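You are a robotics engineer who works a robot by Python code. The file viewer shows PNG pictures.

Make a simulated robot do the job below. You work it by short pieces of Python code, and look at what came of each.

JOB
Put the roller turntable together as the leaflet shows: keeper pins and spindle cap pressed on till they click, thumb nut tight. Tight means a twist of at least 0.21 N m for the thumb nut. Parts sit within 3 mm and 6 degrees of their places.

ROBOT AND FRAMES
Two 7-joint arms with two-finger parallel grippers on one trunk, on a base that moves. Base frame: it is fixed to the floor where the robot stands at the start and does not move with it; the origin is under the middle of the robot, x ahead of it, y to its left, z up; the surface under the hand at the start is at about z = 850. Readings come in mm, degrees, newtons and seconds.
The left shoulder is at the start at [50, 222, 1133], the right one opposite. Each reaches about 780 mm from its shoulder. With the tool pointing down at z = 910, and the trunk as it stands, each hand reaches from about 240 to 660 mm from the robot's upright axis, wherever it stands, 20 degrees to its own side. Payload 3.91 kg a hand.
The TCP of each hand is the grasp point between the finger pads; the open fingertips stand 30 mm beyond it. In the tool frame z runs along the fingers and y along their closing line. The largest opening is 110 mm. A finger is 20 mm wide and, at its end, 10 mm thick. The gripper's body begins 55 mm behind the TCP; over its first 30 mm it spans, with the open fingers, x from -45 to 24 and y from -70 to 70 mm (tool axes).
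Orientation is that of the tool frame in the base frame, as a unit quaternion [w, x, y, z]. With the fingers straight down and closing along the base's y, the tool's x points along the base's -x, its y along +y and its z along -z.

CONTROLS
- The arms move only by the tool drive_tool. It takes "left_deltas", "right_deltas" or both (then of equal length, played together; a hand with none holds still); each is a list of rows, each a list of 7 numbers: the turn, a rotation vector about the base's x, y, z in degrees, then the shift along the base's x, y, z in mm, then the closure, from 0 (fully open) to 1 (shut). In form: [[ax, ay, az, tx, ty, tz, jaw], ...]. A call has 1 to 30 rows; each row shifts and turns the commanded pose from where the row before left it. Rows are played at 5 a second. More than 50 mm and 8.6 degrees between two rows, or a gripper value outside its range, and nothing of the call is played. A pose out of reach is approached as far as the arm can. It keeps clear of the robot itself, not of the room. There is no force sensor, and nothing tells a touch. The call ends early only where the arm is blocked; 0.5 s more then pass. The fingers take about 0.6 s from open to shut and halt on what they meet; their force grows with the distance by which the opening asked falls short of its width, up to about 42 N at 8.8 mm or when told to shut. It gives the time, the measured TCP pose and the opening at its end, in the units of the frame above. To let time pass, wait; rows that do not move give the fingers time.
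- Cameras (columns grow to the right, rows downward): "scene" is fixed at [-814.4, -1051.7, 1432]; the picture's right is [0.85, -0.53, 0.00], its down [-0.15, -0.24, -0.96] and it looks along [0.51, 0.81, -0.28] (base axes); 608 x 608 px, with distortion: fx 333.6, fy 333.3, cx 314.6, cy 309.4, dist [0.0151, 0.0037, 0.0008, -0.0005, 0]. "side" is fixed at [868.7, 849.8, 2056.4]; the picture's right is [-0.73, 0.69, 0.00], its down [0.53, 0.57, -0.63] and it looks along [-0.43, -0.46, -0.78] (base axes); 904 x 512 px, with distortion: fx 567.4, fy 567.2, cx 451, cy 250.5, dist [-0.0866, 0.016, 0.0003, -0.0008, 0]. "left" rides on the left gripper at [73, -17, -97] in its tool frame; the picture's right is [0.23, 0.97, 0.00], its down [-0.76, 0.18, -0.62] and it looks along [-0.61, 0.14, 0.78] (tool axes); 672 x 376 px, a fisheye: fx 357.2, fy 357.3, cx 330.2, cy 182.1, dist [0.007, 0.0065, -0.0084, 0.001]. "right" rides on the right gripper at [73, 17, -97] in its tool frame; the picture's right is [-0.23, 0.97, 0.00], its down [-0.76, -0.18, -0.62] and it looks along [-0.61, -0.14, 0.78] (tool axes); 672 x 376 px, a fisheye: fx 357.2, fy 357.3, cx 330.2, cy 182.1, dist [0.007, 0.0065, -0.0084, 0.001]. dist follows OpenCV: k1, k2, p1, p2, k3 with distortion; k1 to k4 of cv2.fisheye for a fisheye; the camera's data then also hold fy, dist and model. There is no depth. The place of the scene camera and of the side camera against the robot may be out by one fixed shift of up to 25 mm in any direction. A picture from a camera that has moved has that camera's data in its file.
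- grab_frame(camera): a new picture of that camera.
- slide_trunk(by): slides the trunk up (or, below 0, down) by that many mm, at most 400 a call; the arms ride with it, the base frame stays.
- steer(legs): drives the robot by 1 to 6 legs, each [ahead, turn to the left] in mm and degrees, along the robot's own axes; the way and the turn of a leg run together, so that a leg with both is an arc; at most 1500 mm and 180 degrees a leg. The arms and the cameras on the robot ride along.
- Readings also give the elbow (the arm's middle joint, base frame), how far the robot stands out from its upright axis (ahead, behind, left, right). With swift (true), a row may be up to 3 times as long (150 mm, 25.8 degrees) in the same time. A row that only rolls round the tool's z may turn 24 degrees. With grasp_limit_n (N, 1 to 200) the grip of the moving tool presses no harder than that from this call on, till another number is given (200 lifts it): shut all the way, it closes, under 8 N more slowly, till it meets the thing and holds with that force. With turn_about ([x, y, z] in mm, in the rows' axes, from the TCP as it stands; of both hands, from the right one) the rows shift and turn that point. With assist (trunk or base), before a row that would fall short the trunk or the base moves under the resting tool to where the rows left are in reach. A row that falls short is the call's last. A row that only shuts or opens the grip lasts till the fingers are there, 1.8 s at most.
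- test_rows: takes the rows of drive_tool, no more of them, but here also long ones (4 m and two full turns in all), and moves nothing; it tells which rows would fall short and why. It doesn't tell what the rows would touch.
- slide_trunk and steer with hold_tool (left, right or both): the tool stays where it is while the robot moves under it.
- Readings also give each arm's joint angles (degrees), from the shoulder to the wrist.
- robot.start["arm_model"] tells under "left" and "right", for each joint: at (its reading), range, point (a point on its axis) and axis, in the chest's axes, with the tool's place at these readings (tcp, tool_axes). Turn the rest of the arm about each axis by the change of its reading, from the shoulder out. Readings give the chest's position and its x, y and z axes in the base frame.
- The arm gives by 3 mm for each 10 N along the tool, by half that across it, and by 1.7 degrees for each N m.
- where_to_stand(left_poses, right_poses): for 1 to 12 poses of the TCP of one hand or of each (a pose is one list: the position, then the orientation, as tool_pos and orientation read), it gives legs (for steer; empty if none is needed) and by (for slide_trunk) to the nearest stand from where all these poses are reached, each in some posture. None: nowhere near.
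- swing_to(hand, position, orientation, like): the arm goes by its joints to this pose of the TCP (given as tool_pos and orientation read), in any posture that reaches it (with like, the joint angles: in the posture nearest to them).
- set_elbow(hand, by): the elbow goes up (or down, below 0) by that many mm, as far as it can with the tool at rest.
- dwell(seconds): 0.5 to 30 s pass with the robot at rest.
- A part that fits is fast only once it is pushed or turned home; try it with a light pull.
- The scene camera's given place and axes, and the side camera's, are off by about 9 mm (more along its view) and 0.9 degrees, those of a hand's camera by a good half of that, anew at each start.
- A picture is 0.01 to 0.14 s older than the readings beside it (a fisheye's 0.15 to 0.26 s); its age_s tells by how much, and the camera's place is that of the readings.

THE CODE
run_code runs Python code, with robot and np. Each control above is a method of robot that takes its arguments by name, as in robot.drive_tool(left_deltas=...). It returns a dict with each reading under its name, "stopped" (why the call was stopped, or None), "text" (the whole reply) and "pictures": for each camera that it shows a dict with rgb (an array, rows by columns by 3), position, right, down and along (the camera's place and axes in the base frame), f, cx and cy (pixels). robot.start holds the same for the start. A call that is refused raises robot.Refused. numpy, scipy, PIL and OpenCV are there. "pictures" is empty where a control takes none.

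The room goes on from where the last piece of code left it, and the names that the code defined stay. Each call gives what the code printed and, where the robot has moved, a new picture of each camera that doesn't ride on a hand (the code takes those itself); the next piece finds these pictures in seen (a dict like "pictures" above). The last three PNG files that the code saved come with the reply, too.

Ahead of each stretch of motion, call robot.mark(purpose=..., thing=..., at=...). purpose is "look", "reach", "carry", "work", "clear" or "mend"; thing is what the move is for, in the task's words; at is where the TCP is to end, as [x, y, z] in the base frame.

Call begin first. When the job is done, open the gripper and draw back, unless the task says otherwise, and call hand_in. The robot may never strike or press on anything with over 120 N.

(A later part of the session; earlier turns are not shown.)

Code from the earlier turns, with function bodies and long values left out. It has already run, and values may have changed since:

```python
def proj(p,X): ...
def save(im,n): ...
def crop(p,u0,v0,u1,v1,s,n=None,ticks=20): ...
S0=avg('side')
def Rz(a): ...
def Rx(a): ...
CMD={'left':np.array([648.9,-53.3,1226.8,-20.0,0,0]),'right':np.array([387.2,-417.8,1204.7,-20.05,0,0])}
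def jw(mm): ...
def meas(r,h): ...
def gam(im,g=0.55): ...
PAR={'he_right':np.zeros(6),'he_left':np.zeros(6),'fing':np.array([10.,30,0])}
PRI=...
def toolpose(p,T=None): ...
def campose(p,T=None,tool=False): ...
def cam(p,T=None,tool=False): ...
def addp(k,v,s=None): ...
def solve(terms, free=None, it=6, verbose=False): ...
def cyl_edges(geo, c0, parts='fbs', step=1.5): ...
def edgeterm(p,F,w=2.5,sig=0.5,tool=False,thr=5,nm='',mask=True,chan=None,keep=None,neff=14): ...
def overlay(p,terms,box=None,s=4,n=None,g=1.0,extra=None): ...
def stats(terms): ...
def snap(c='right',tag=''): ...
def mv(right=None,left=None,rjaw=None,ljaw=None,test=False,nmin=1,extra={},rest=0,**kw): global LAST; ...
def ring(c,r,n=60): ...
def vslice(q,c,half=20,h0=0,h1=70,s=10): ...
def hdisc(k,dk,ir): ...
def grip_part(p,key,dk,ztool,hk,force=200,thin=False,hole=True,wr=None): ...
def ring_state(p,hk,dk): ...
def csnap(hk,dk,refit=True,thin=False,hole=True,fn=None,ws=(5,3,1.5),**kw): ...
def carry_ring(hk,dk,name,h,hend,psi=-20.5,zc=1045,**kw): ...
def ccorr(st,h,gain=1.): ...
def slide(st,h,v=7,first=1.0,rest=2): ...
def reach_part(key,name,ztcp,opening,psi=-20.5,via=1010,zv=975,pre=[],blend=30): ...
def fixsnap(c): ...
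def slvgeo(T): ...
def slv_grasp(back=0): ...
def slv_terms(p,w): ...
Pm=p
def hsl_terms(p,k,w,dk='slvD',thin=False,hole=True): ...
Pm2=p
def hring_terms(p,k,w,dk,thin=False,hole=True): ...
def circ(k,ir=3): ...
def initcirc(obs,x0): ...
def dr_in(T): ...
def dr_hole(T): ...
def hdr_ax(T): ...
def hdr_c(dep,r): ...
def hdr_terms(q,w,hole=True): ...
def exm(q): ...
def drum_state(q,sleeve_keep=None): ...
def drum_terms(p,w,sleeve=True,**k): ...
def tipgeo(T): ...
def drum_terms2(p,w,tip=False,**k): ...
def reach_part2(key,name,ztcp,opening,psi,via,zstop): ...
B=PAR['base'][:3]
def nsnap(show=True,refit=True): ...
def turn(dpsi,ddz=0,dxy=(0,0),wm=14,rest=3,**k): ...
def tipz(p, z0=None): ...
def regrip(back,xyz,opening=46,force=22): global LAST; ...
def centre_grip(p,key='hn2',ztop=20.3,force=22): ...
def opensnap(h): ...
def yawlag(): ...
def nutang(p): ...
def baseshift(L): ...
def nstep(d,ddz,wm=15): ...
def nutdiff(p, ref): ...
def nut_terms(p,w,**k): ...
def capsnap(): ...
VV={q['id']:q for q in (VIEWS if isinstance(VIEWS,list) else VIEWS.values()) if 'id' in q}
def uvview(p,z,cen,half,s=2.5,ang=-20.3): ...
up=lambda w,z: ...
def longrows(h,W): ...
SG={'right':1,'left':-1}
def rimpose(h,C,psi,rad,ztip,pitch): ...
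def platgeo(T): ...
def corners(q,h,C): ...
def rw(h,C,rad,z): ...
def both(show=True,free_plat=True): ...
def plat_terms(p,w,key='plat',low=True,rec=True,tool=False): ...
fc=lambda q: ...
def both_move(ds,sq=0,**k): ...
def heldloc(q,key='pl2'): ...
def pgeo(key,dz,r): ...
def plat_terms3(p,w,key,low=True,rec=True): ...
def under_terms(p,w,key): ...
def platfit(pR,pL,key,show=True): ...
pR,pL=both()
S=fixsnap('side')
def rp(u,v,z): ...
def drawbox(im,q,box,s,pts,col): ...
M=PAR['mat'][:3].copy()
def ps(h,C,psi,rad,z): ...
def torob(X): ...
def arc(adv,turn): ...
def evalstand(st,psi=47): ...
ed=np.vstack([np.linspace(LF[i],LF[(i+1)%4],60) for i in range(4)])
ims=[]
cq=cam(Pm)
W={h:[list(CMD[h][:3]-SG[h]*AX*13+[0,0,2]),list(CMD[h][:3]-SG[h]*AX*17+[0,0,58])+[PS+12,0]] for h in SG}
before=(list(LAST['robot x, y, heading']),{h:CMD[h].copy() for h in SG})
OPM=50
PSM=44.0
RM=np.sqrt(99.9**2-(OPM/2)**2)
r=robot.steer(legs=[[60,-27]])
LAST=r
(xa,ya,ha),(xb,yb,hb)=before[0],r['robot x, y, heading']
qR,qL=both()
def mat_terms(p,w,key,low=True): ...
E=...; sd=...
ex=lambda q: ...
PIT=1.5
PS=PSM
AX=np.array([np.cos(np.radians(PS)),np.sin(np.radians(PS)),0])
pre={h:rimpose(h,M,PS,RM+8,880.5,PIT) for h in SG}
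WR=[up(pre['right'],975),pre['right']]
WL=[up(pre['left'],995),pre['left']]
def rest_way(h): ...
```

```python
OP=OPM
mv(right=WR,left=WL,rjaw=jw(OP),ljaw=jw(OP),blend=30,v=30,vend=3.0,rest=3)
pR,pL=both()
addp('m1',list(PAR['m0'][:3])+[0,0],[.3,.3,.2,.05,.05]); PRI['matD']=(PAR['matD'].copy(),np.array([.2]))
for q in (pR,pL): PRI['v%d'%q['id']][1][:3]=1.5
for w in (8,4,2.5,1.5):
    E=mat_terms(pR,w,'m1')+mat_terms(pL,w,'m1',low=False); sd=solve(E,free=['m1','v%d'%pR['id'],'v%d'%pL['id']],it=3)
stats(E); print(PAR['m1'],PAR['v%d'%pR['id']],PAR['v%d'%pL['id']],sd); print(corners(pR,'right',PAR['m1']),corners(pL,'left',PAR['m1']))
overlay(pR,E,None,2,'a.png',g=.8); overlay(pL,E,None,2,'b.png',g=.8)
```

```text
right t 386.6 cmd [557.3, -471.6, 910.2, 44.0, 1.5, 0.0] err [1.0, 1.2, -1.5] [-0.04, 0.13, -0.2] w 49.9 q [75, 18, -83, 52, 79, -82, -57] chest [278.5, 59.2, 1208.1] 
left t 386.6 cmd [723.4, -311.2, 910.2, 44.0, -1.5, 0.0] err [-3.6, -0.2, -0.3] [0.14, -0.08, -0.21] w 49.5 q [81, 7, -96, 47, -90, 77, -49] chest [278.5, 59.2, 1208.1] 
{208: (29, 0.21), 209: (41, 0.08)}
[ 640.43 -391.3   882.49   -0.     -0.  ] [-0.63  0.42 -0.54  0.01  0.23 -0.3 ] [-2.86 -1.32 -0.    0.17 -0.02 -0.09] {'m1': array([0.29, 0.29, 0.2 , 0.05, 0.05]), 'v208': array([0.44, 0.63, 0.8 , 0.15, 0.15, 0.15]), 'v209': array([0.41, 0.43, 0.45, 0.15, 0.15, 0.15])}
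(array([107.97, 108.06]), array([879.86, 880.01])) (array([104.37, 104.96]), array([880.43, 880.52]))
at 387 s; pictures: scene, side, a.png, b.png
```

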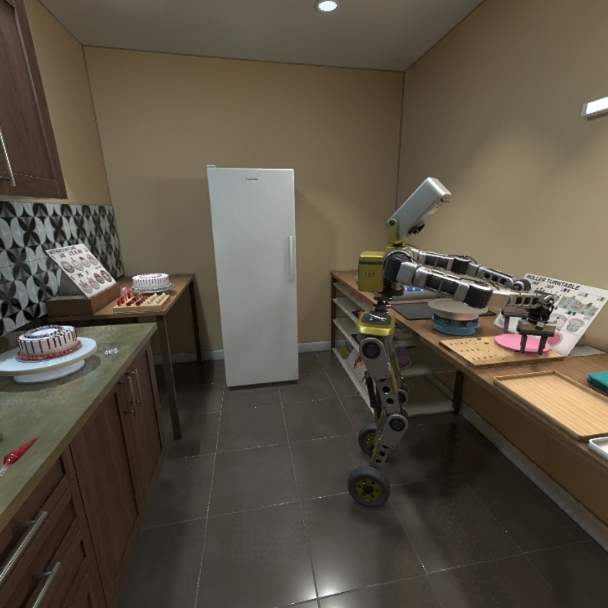

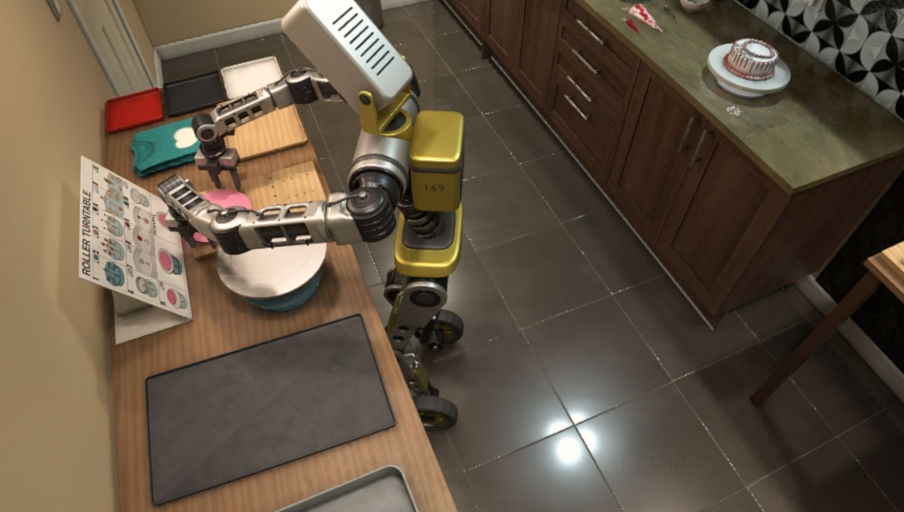

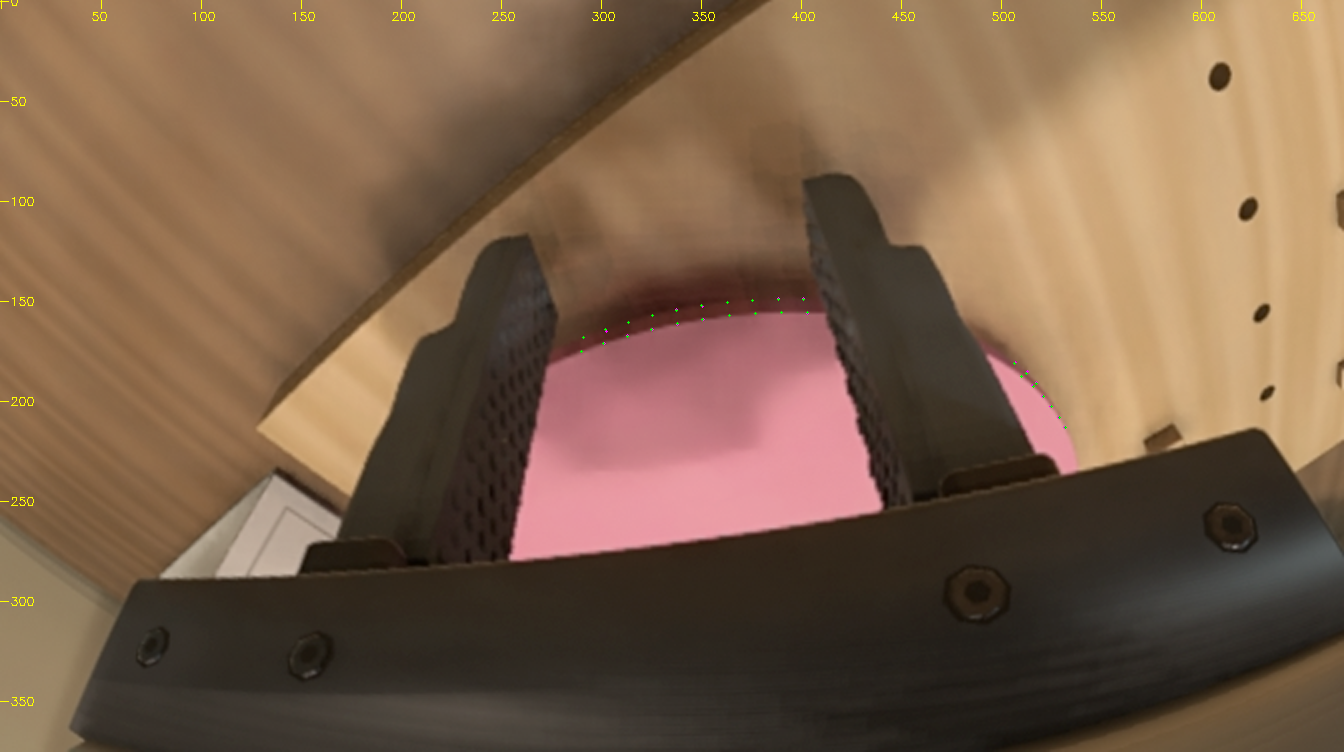

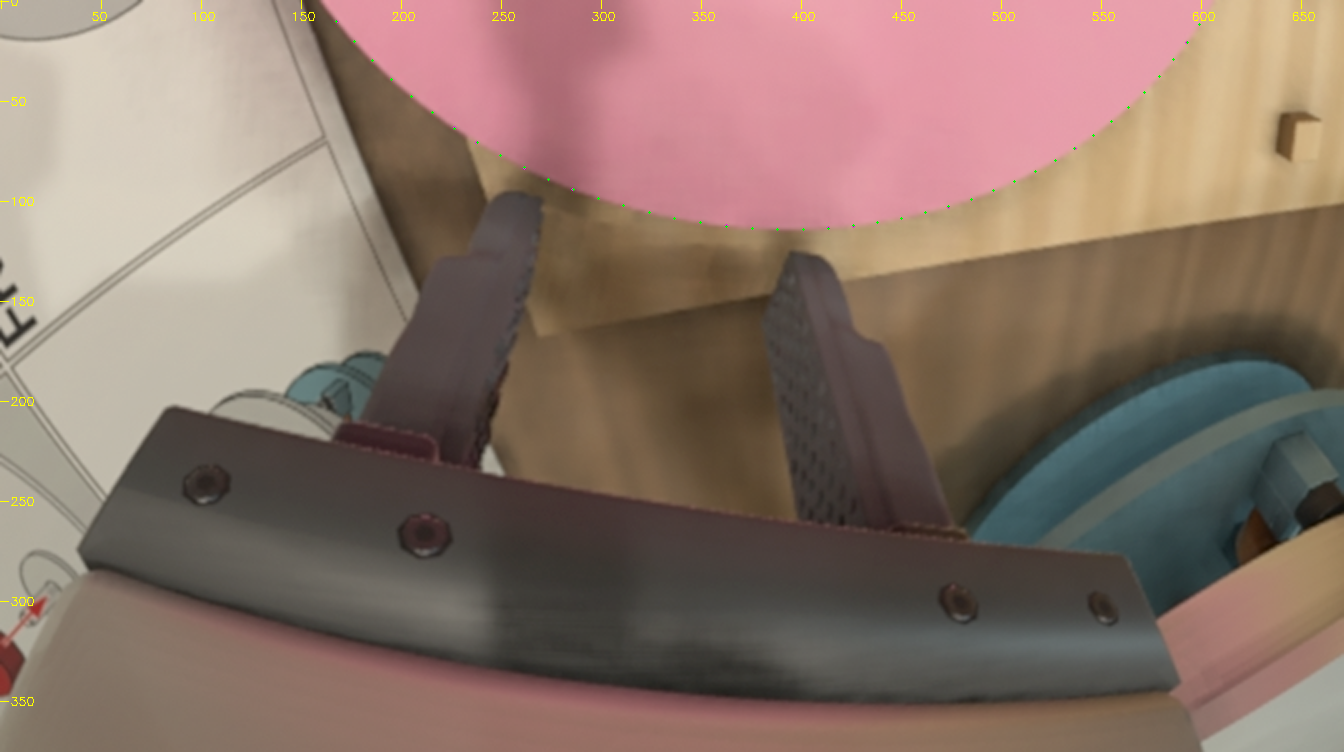

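```python
M=PAR['m1'][:3].copy()
ERR={'right':PAR['v%d'%pR['id']][:3].copy(),'left':PAR['v%d'%pL['id']][:3].copy()}
W={h:[rw(h,M,RM+2,877.3),rw(h,M,RM-3.0,877.3)] for h in SG}
mv(right=W['right'],left=W['left'],v=3.2,acc=2.5,blend=2,rest=3)
def matfit(pR,pL,key,c0,sig):
    addp(key,list(c0)+[0,0],sig)
    for q in (pR,pL): PRI['v%d'%q['id']][1][:3]=1.5
    for w in (8,4,2.5,1.5):
        E=mat_terms(pR,w,key)+mat_terms(pL,w,key,low=False); sd=solve(E,free=[key,'v%d'%pR['id'],'v%d'%pL['id']],it=3)
    stats(E); print(PAR[key],PAR['v%d'%pR['id']],PAR['v%d'%pL['id']]); print(corners(pR,'right',PAR[key]),corners(pL,'left',PAR[key])); return E
pR,pL=both(); E=matfit(pR,pL,'m2',M,[2,2,.2,.05,.05])
overlay(pR,E,(220,70,540,240),4,'a.png',g=.7,extra=fc(pR)); overlay(pL,E,(200,20,520,190),4,'b.png',g=.7,extra=fc(pL))
```

```text
right t 388.3 cmd [565.9, -464.3, 907.6, 44.0, 1.5, 0.0] err [-2.4, 0.5, -0.7] [-0.06, 0.49, -0.2] w 50.3 q [75, 17, -84, 50, 79, -81, -57] chest [277.9, 58.6, 1211.9] 
left t 388.3 cmd [718.5, -317.4, 907.0, 44.0, -1.5, 0.0] err [-1.4, 0.4, 0.2] [0.34, -0.25, 0.15] w 50.2 q [80, 6, -96, 44, -90, 77, -49] chest [277.9, 58.6, 1211.9] 
{210: (30, 0.17), 211: (39, 0.09)}
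[ 640.71 -391.07  882.49   -0.      0.  ] [-1.94 -0.38 -0.08 -0.08  0.58 -0.27] [-1.13  0.05  0.15  0.32 -0.22  0.19]
(array([99.06, 99.07]), array([877.51, 877.82])) (array([99.11, 98.86]), array([877.35, 877.41]))
at 388 s; pictures: scene, side, a.png, b.png
```

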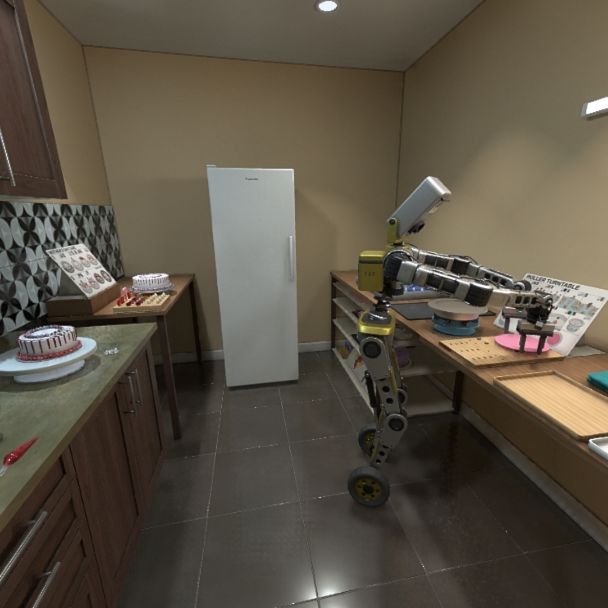

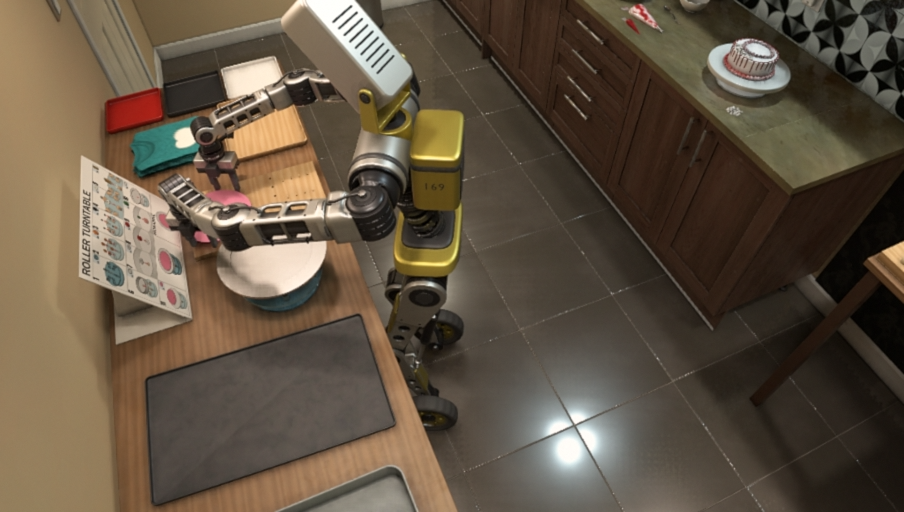

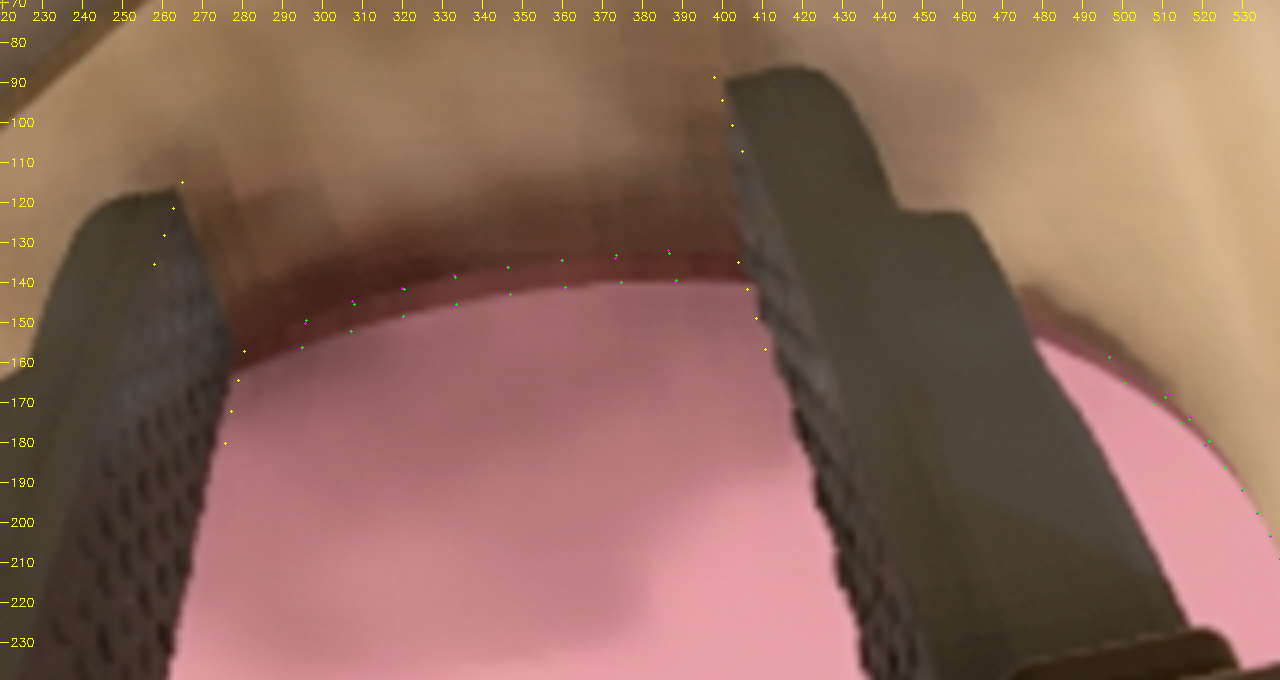

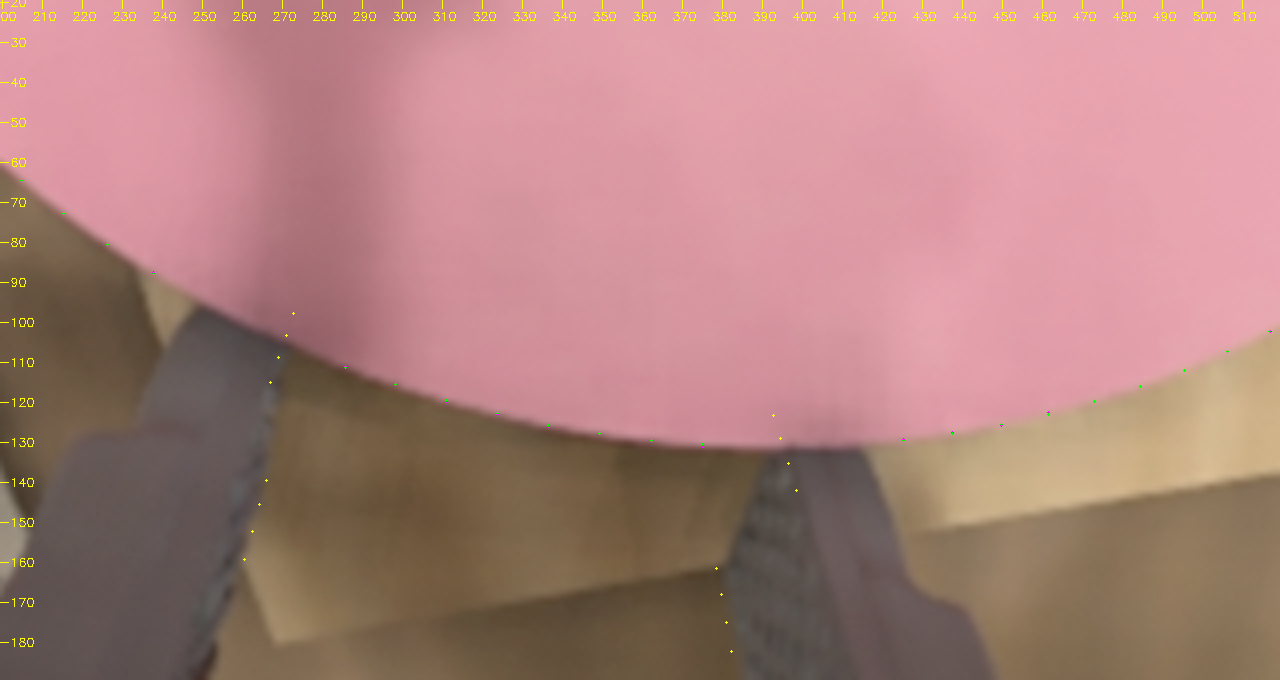

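```python
HL={'right':heldloc(pR,'m2'),'left':heldloc(pL,'m2')}; print(HL); gR,gL=pR,pL
PT=PAR['pl5'][:3].copy()
robot.mark(purpose='carry',thing='mat',at=rimpose('right',PT,PS,RM,PT[2],PIT)[:3])
both_move([[0,0,0.5],[0,0,16]],sq=1.1,v=6,acc=3,blend=.4,rest=3)
pR,pL=both()
def cmp():
    save(np.vstack([np.hstack([crop(gam(q['rgb'],.7),220,100,470,200,3) for q in (gR,pR)]),np.hstack([crop(gam(q['rgb'],.7),220,60,470,160,3) for q in (gL,pL)])]),'a.png')
cmp()
```

```text
{'right': array([-105.89,   -0.01,   26.9 ]), 'left': array([105.83,   0.5 ,  26.77])}
right t 390.0 cmd [566.7, -463.5, 923.6, 44.0, 1.5, 0.0] err [-2.9, -1.2, -2.2] [-0.14, 0.7, -0.31] w 50.3 q [76, 17, -84, 52, 80, -83, -56] chest [278.0, 58.4, 1211.9] 
left t 390.0 cmd [717.7, -318.2, 923.0, 44.0, -1.5, 0.0] err [-1.3, 1.3, -0.6] [0.53, -0.42, 0.15] w 50.2 q [81, 6, -96, 46, -90, 78, -48] chest [278.0, 58.4, 1211.9]
at 390 s; pictures: scene, side, a.png
```

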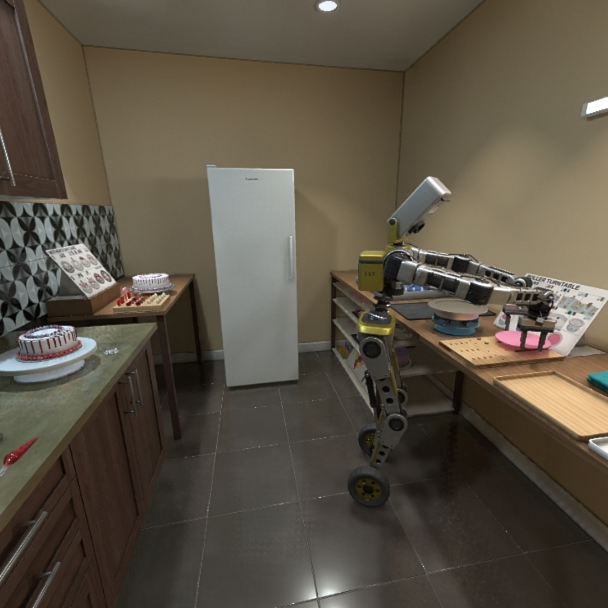

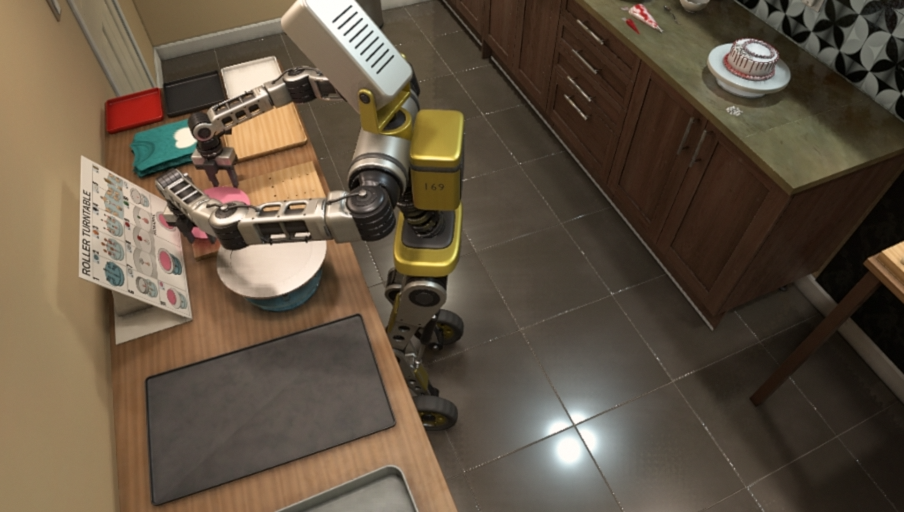

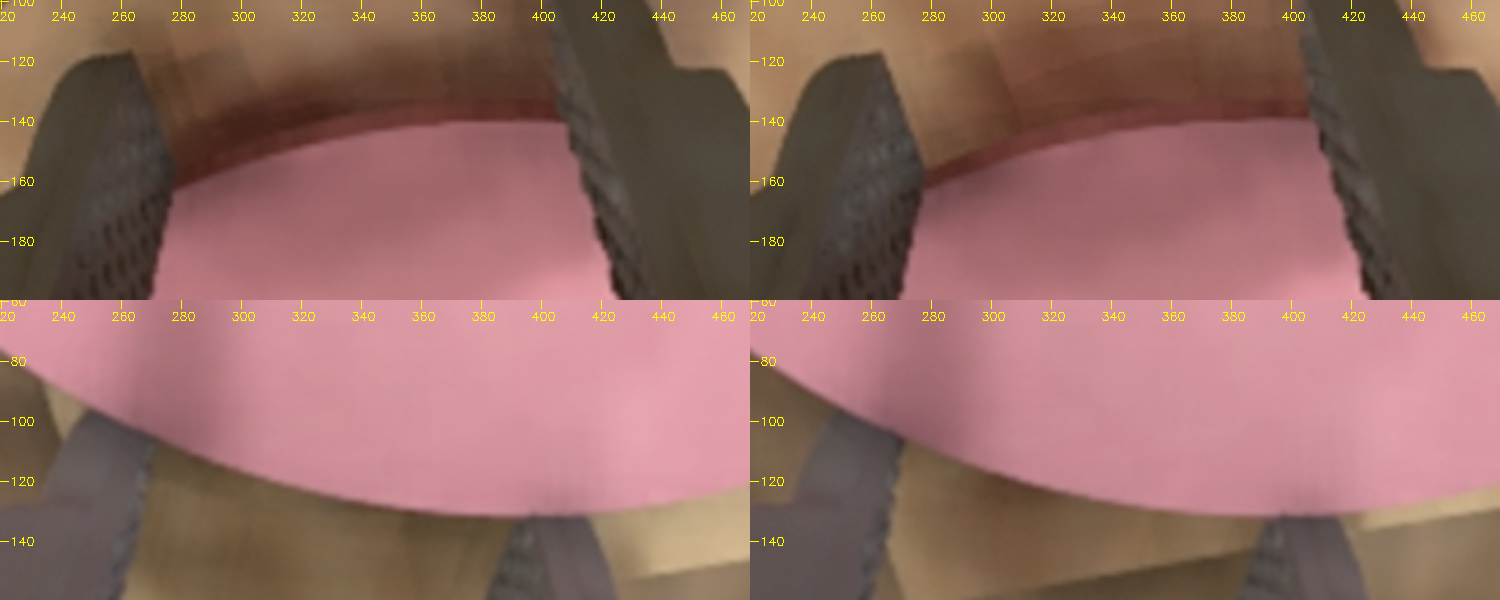

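```python
dxy=np.r_[PT[:2]-PAR['m2'][:2],0]; u=dxy/np.linalg.norm(dxy)
ds=[[0,0,55],u*42+[0,0,114],dxy+[0,0,106],dxy+[0,0,94]]
W={h:[list(CMD[h][:3]+np.array(d)) for d in ds] for h in SG}
kw=dict(v=18,acc=3.2,vend=3,blend=[28,30,9,8])
assert 'every row' in mv(right=W['right'],left=W['left'],test=True,**kw)
both_move(ds,rest=2,**kw)
pR,pL=both(); cmp()
ex=lambda q:np.vstack([proj(cam(q),ring(PT,135.3,160)),proj(cam(q),ring(PT,101.4,160))])
overlay(pR,[],None,2,'b.png',g=.8,extra=ex(pR)); overlay(pL,[],None,2,'c.png',g=.8,extra=ex(pL))
```

```text
28 rows: every row is in reach
right t 396.1 cmd [545.3, -155.8, 1017.6, 44.0, 1.5, 0.0] err [-4.4, -0.4, -1.8] [-0.19, 0.81, -0.05] w 50.3 q [82, 7, -83, 103, 84, -96, 4] chest [277.5, 60.0, 1210.7] 
left t 396.1 cmd [696.3, -10.4, 1017.0, 44.0, -1.5, 0.0] err [-2.2, 1.7, 0.8] [0.59, -0.27, 0.05] w 50.2 q [92, 71, -94, 129, -89, 87, -30] chest [277.5, 60.0, 1210.7]
at 396 s; pictures: scene, side, a.png, b.png, c.png
```

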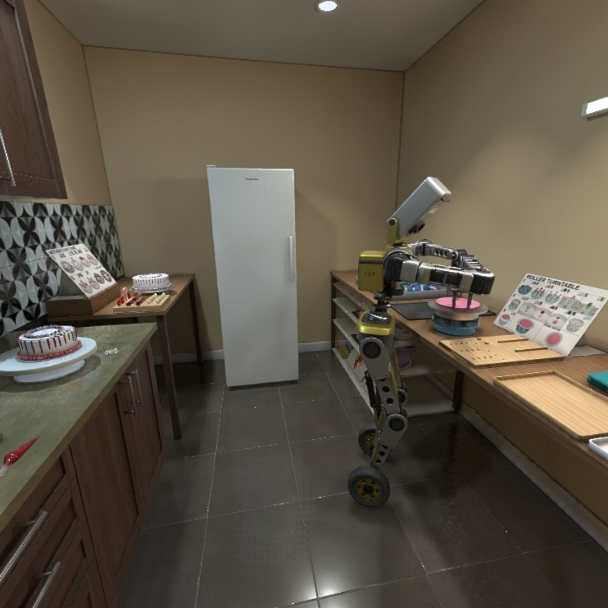

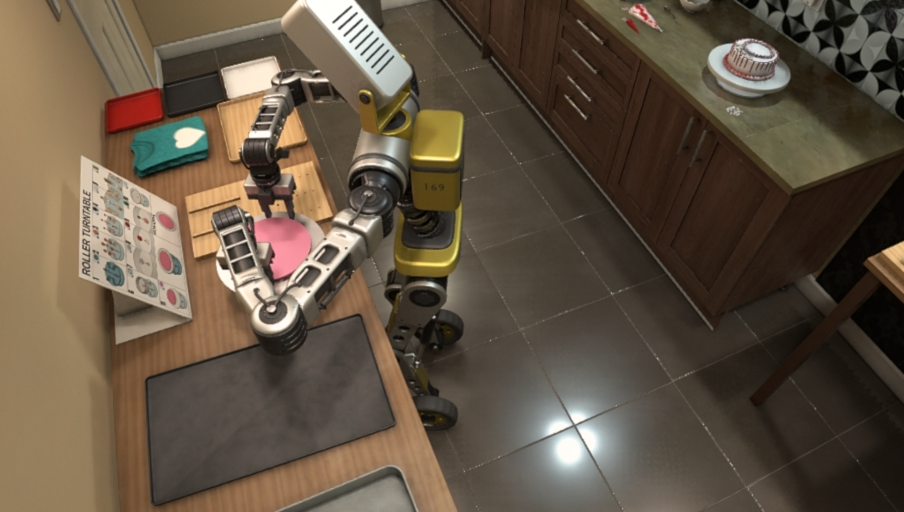

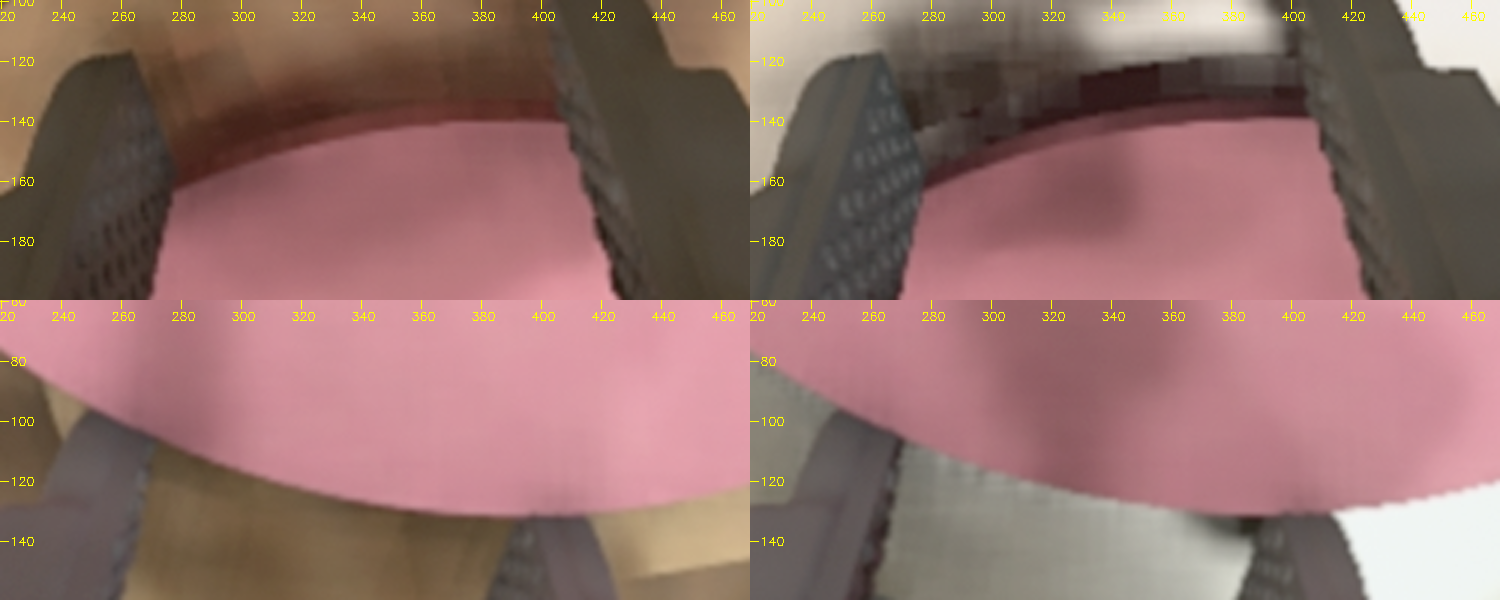

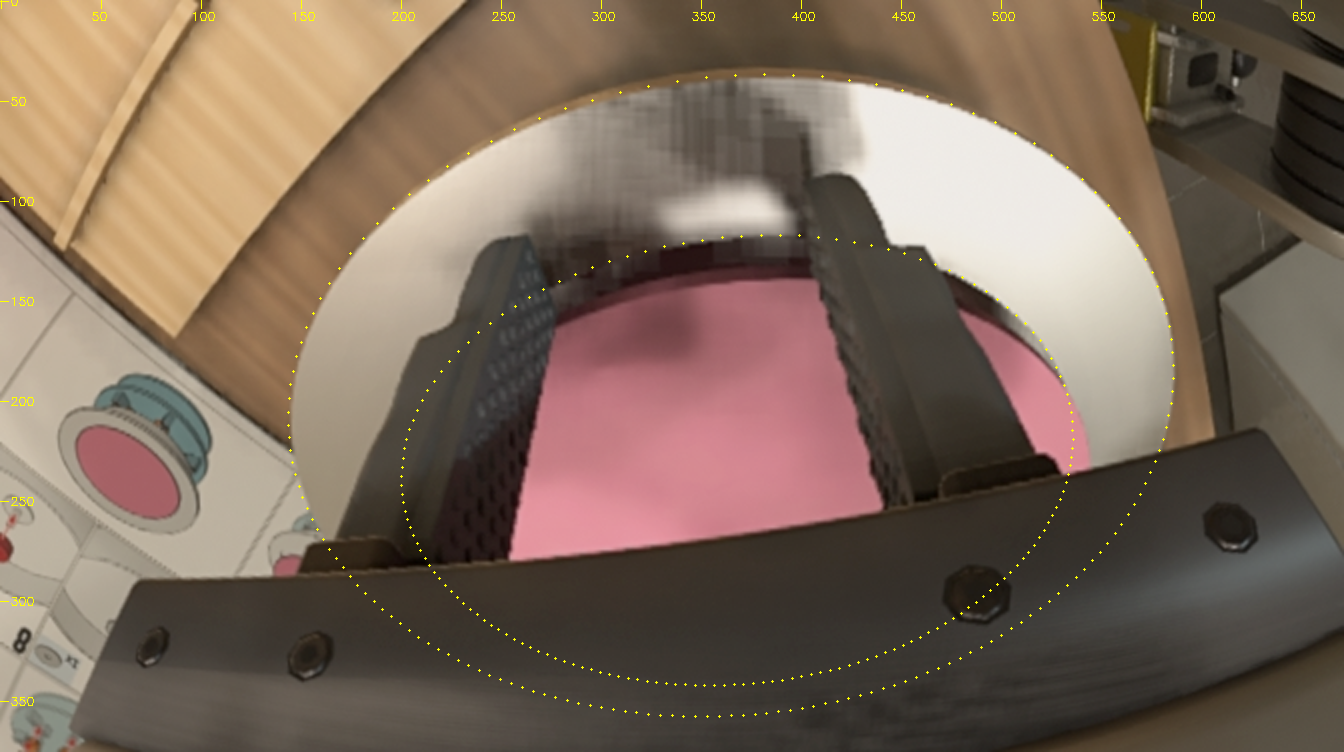

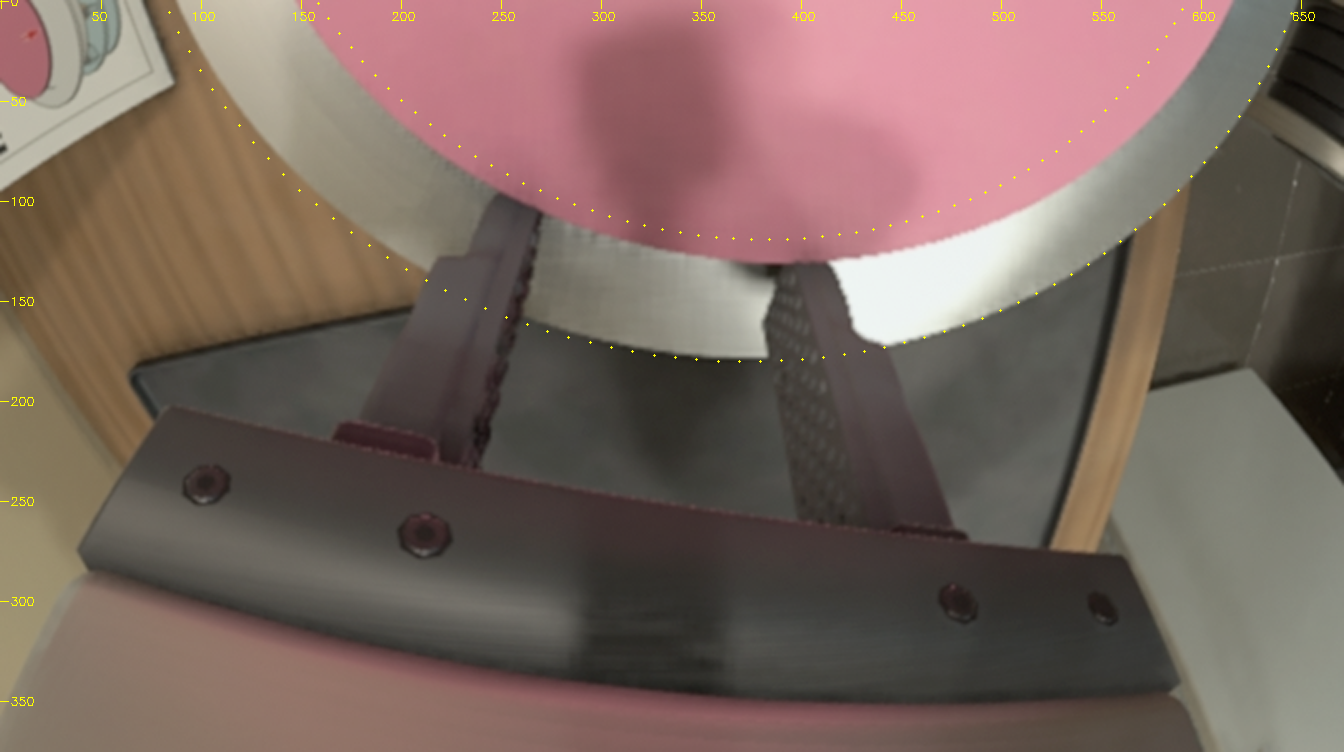

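```python
addp('plF',list(PT)+[0,0],[.01]*5)
def placefit(pR,pL,key,c0=None,show=True):
    if c0 is None:
        tR,RR_=toolpose(pR); tL,RL=toolpose(pL); c0=(tR+RR_@HL['right']+tL+RL@HL['left'])/2
    addp(key,list(c0)+[0,0],[3,3,2,.7,.7])
    for q in (pR,pL): PRI['v%d'%q['id']][1][:3]=1.5
    for w in (6,4,2.5,1.5):
        E=mat_terms(pR,w,key)+mat_terms(pL,w,key,low=False)+plat_terms3(pR,w,'plF',low=False,rec=False)+plat_terms3(pL,w,'plF',low=False,rec=False)
        sd=solve(E,free=[key,'v%d'%pR['id'],'v%d'%pL['id']],it=3)
    stats(E); c=PAR[key]; print('mat top vs platter top',(c[:3]-PT).round(2),'tilt',c[3:].round(2),'sd',sd[key].round(2)); print(PAR['v%d'%pR['id']],PAR['v%d'%pL['id']])
    print('tips',corners(pR,'right',PT),corners(pL,'left',PT))
    if show:
        ex=lambda q:proj(cam(q),ring(PT,101.4,160))
        overlay(pR,E,(130,20,600,260),3,'b.png',g=.8,extra=ex(pR)); overlay(pL,E,(70,0,660,200),2,'c.png',g=.8,extra=ex(pL))
    return E
E=placefit(pR,pL,'m3')
```

```text
{214: (82, 0.13), 215: (80, 0.11)}
mat top vs platter top [-0.62 -0.97 16.26] tilt [ 0.06 -0.71] sd [0.14 0.27 0.35 0.15 0.16]
[-2.89 -1.66 -0.83 -0.23  0.8  -0.16] [-0.86  0.04  1.48  0.47 -0.43  0.17]
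tips (array([99.66, 99.66]), array([986.71, 987.04])) (array([98.41, 98.06]), array([988.64, 988.68]))
at 396 s; pictures: b.png, c.png
```

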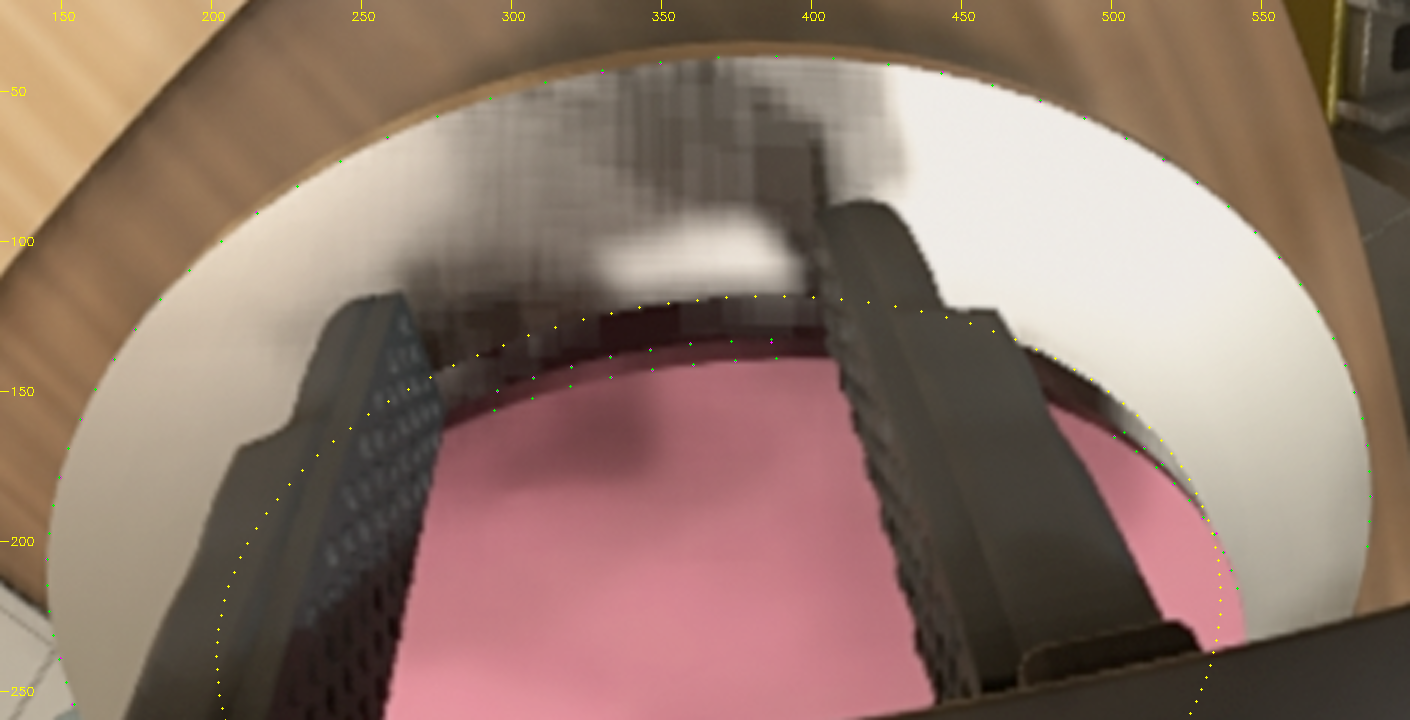

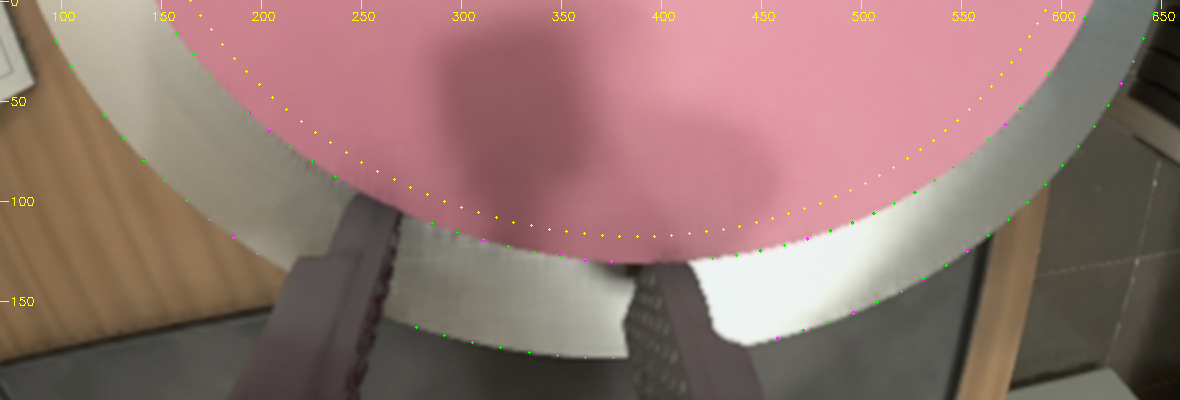

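```python
d=np.r_[PT[:2]-PAR['m3'][:2],0]; dzs={'right':-9.3,'left':-11.0}
W={h:[list(CMD[h][:3]+d+[0,0,-3]),list(CMD[h][:3]+d+[0,0,dzs[h]])] for h in SG}
mv(right=W['right'],left=W['left'],v=3.5,acc=2.5,vend=1.2,blend=1.5,rest=3)
pR,pL=both(); E=placefit(pR,pL,'m4')
```

```text
right t 398.0 cmd [545.9, -154.8, 1008.3, 44.0, 1.5, 0.0] err [-2.1, -2.3, -1.1] [-0.49, 0.93, -0.05] w 50.3 q [81, 7, -84, 102, 83, -95, 3] chest [277.2, 60.1, 1210.8] 
left t 398.0 cmd [696.9, -9.4, 1006.0, 44.0, -1.5, 0.0] err [-0.4, 0.6, -0.4] [0.53, -0.42, 0.05] w 50.2 q [91, 71, -94, 129, -91, 86, -30] chest [277.2, 60.1, 1210.8] 
{216: (81, 0.14), 217: (80, 0.11)}
mat top vs platter top [ 0.93 -0.9   6.5 ] tilt [-0.34 -0.49] sd [0.15 0.26 0.34 0.15 0.16]
[-1.7  -2.75 -0.48 -0.41  0.83 -0.17] [ 0.02 -0.77  1.85  0.47 -0.51  0.22]
tips (array([98.91, 98.2 ]), array([977.77, 978.01])) (array([99.86, 98.99]), array([978.04, 978.02]))
at 398 s; pictures: scene, side, b.png, c.png
```

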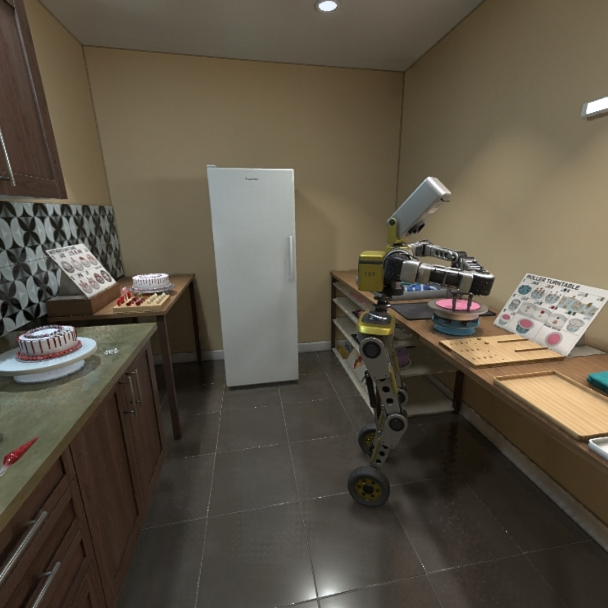

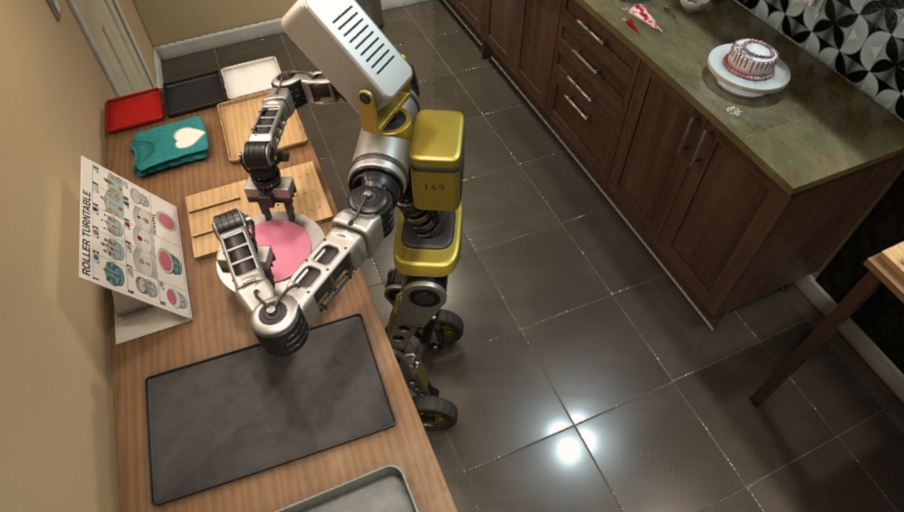

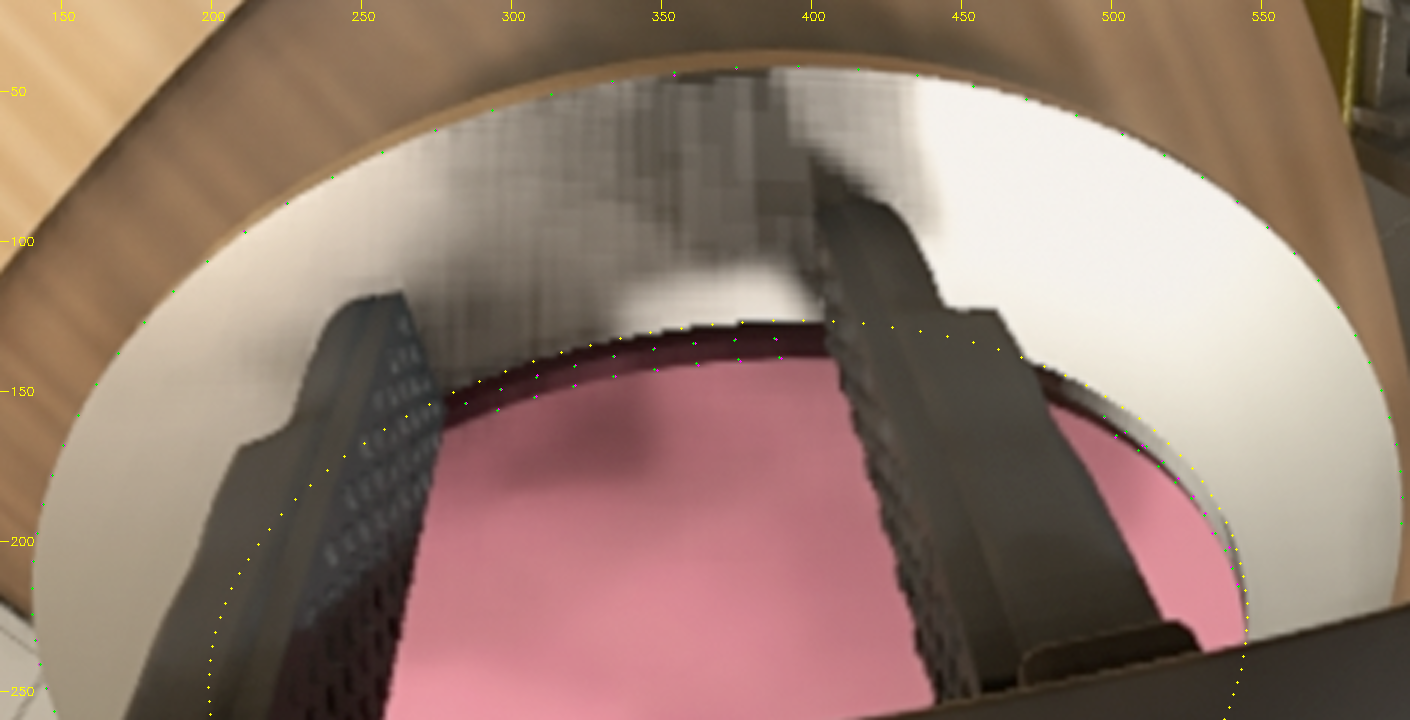

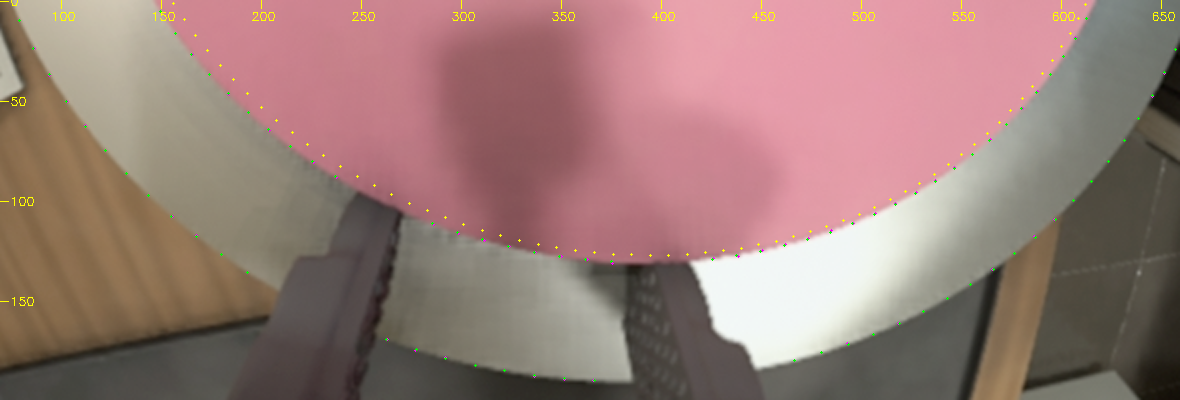

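```python
d=np.r_[(PT[:2]-PAR['m4'][:2])*0.9,-1.2]
both_move([d],v=1.5,acc=1.5,rest=3)
pR,pL=both(); E=placefit(pR,pL,'m5')
```

```text
right t 399.3 cmd [545.1, -154.0, 1007.1, 44.0, 1.5, 0.0] err [-1.6, -2.9, -0.4] [-0.44, 0.83, -0.05] w 50.5 q [81, 7, -84, 103, 82, -95, 3] chest [277.4, 60.0, 1210.7] 
left t 399.3 cmd [696.1, -8.6, 1004.8, 44.0, -1.5, 0.0] err [0.1, 0.1, 0.7] [0.53, -0.42, 0.2] w 50.2 q [91, 71, -94, 129, -91, 86, -30] chest [277.4, 60.0, 1210.7] 
{218: (81, 0.12), 219: (79, 0.11)}
mat top vs platter top [ 1.   -0.72  6.15] tilt [-0.17 -0.46] sd [0.14 0.26 0.34 0.14 0.15]
[-0.98 -3.34  0.39 -0.45  0.74 -0.16] [ 0.67 -1.23  2.97  0.47 -0.54  0.32]
tips (array([98.81, 98.19]), array([977.49, 977.65])) (array([99.92, 99.14]), array([977.96, 977.93]))
at 399 s; pictures: scene, side, b.png, c.png
```

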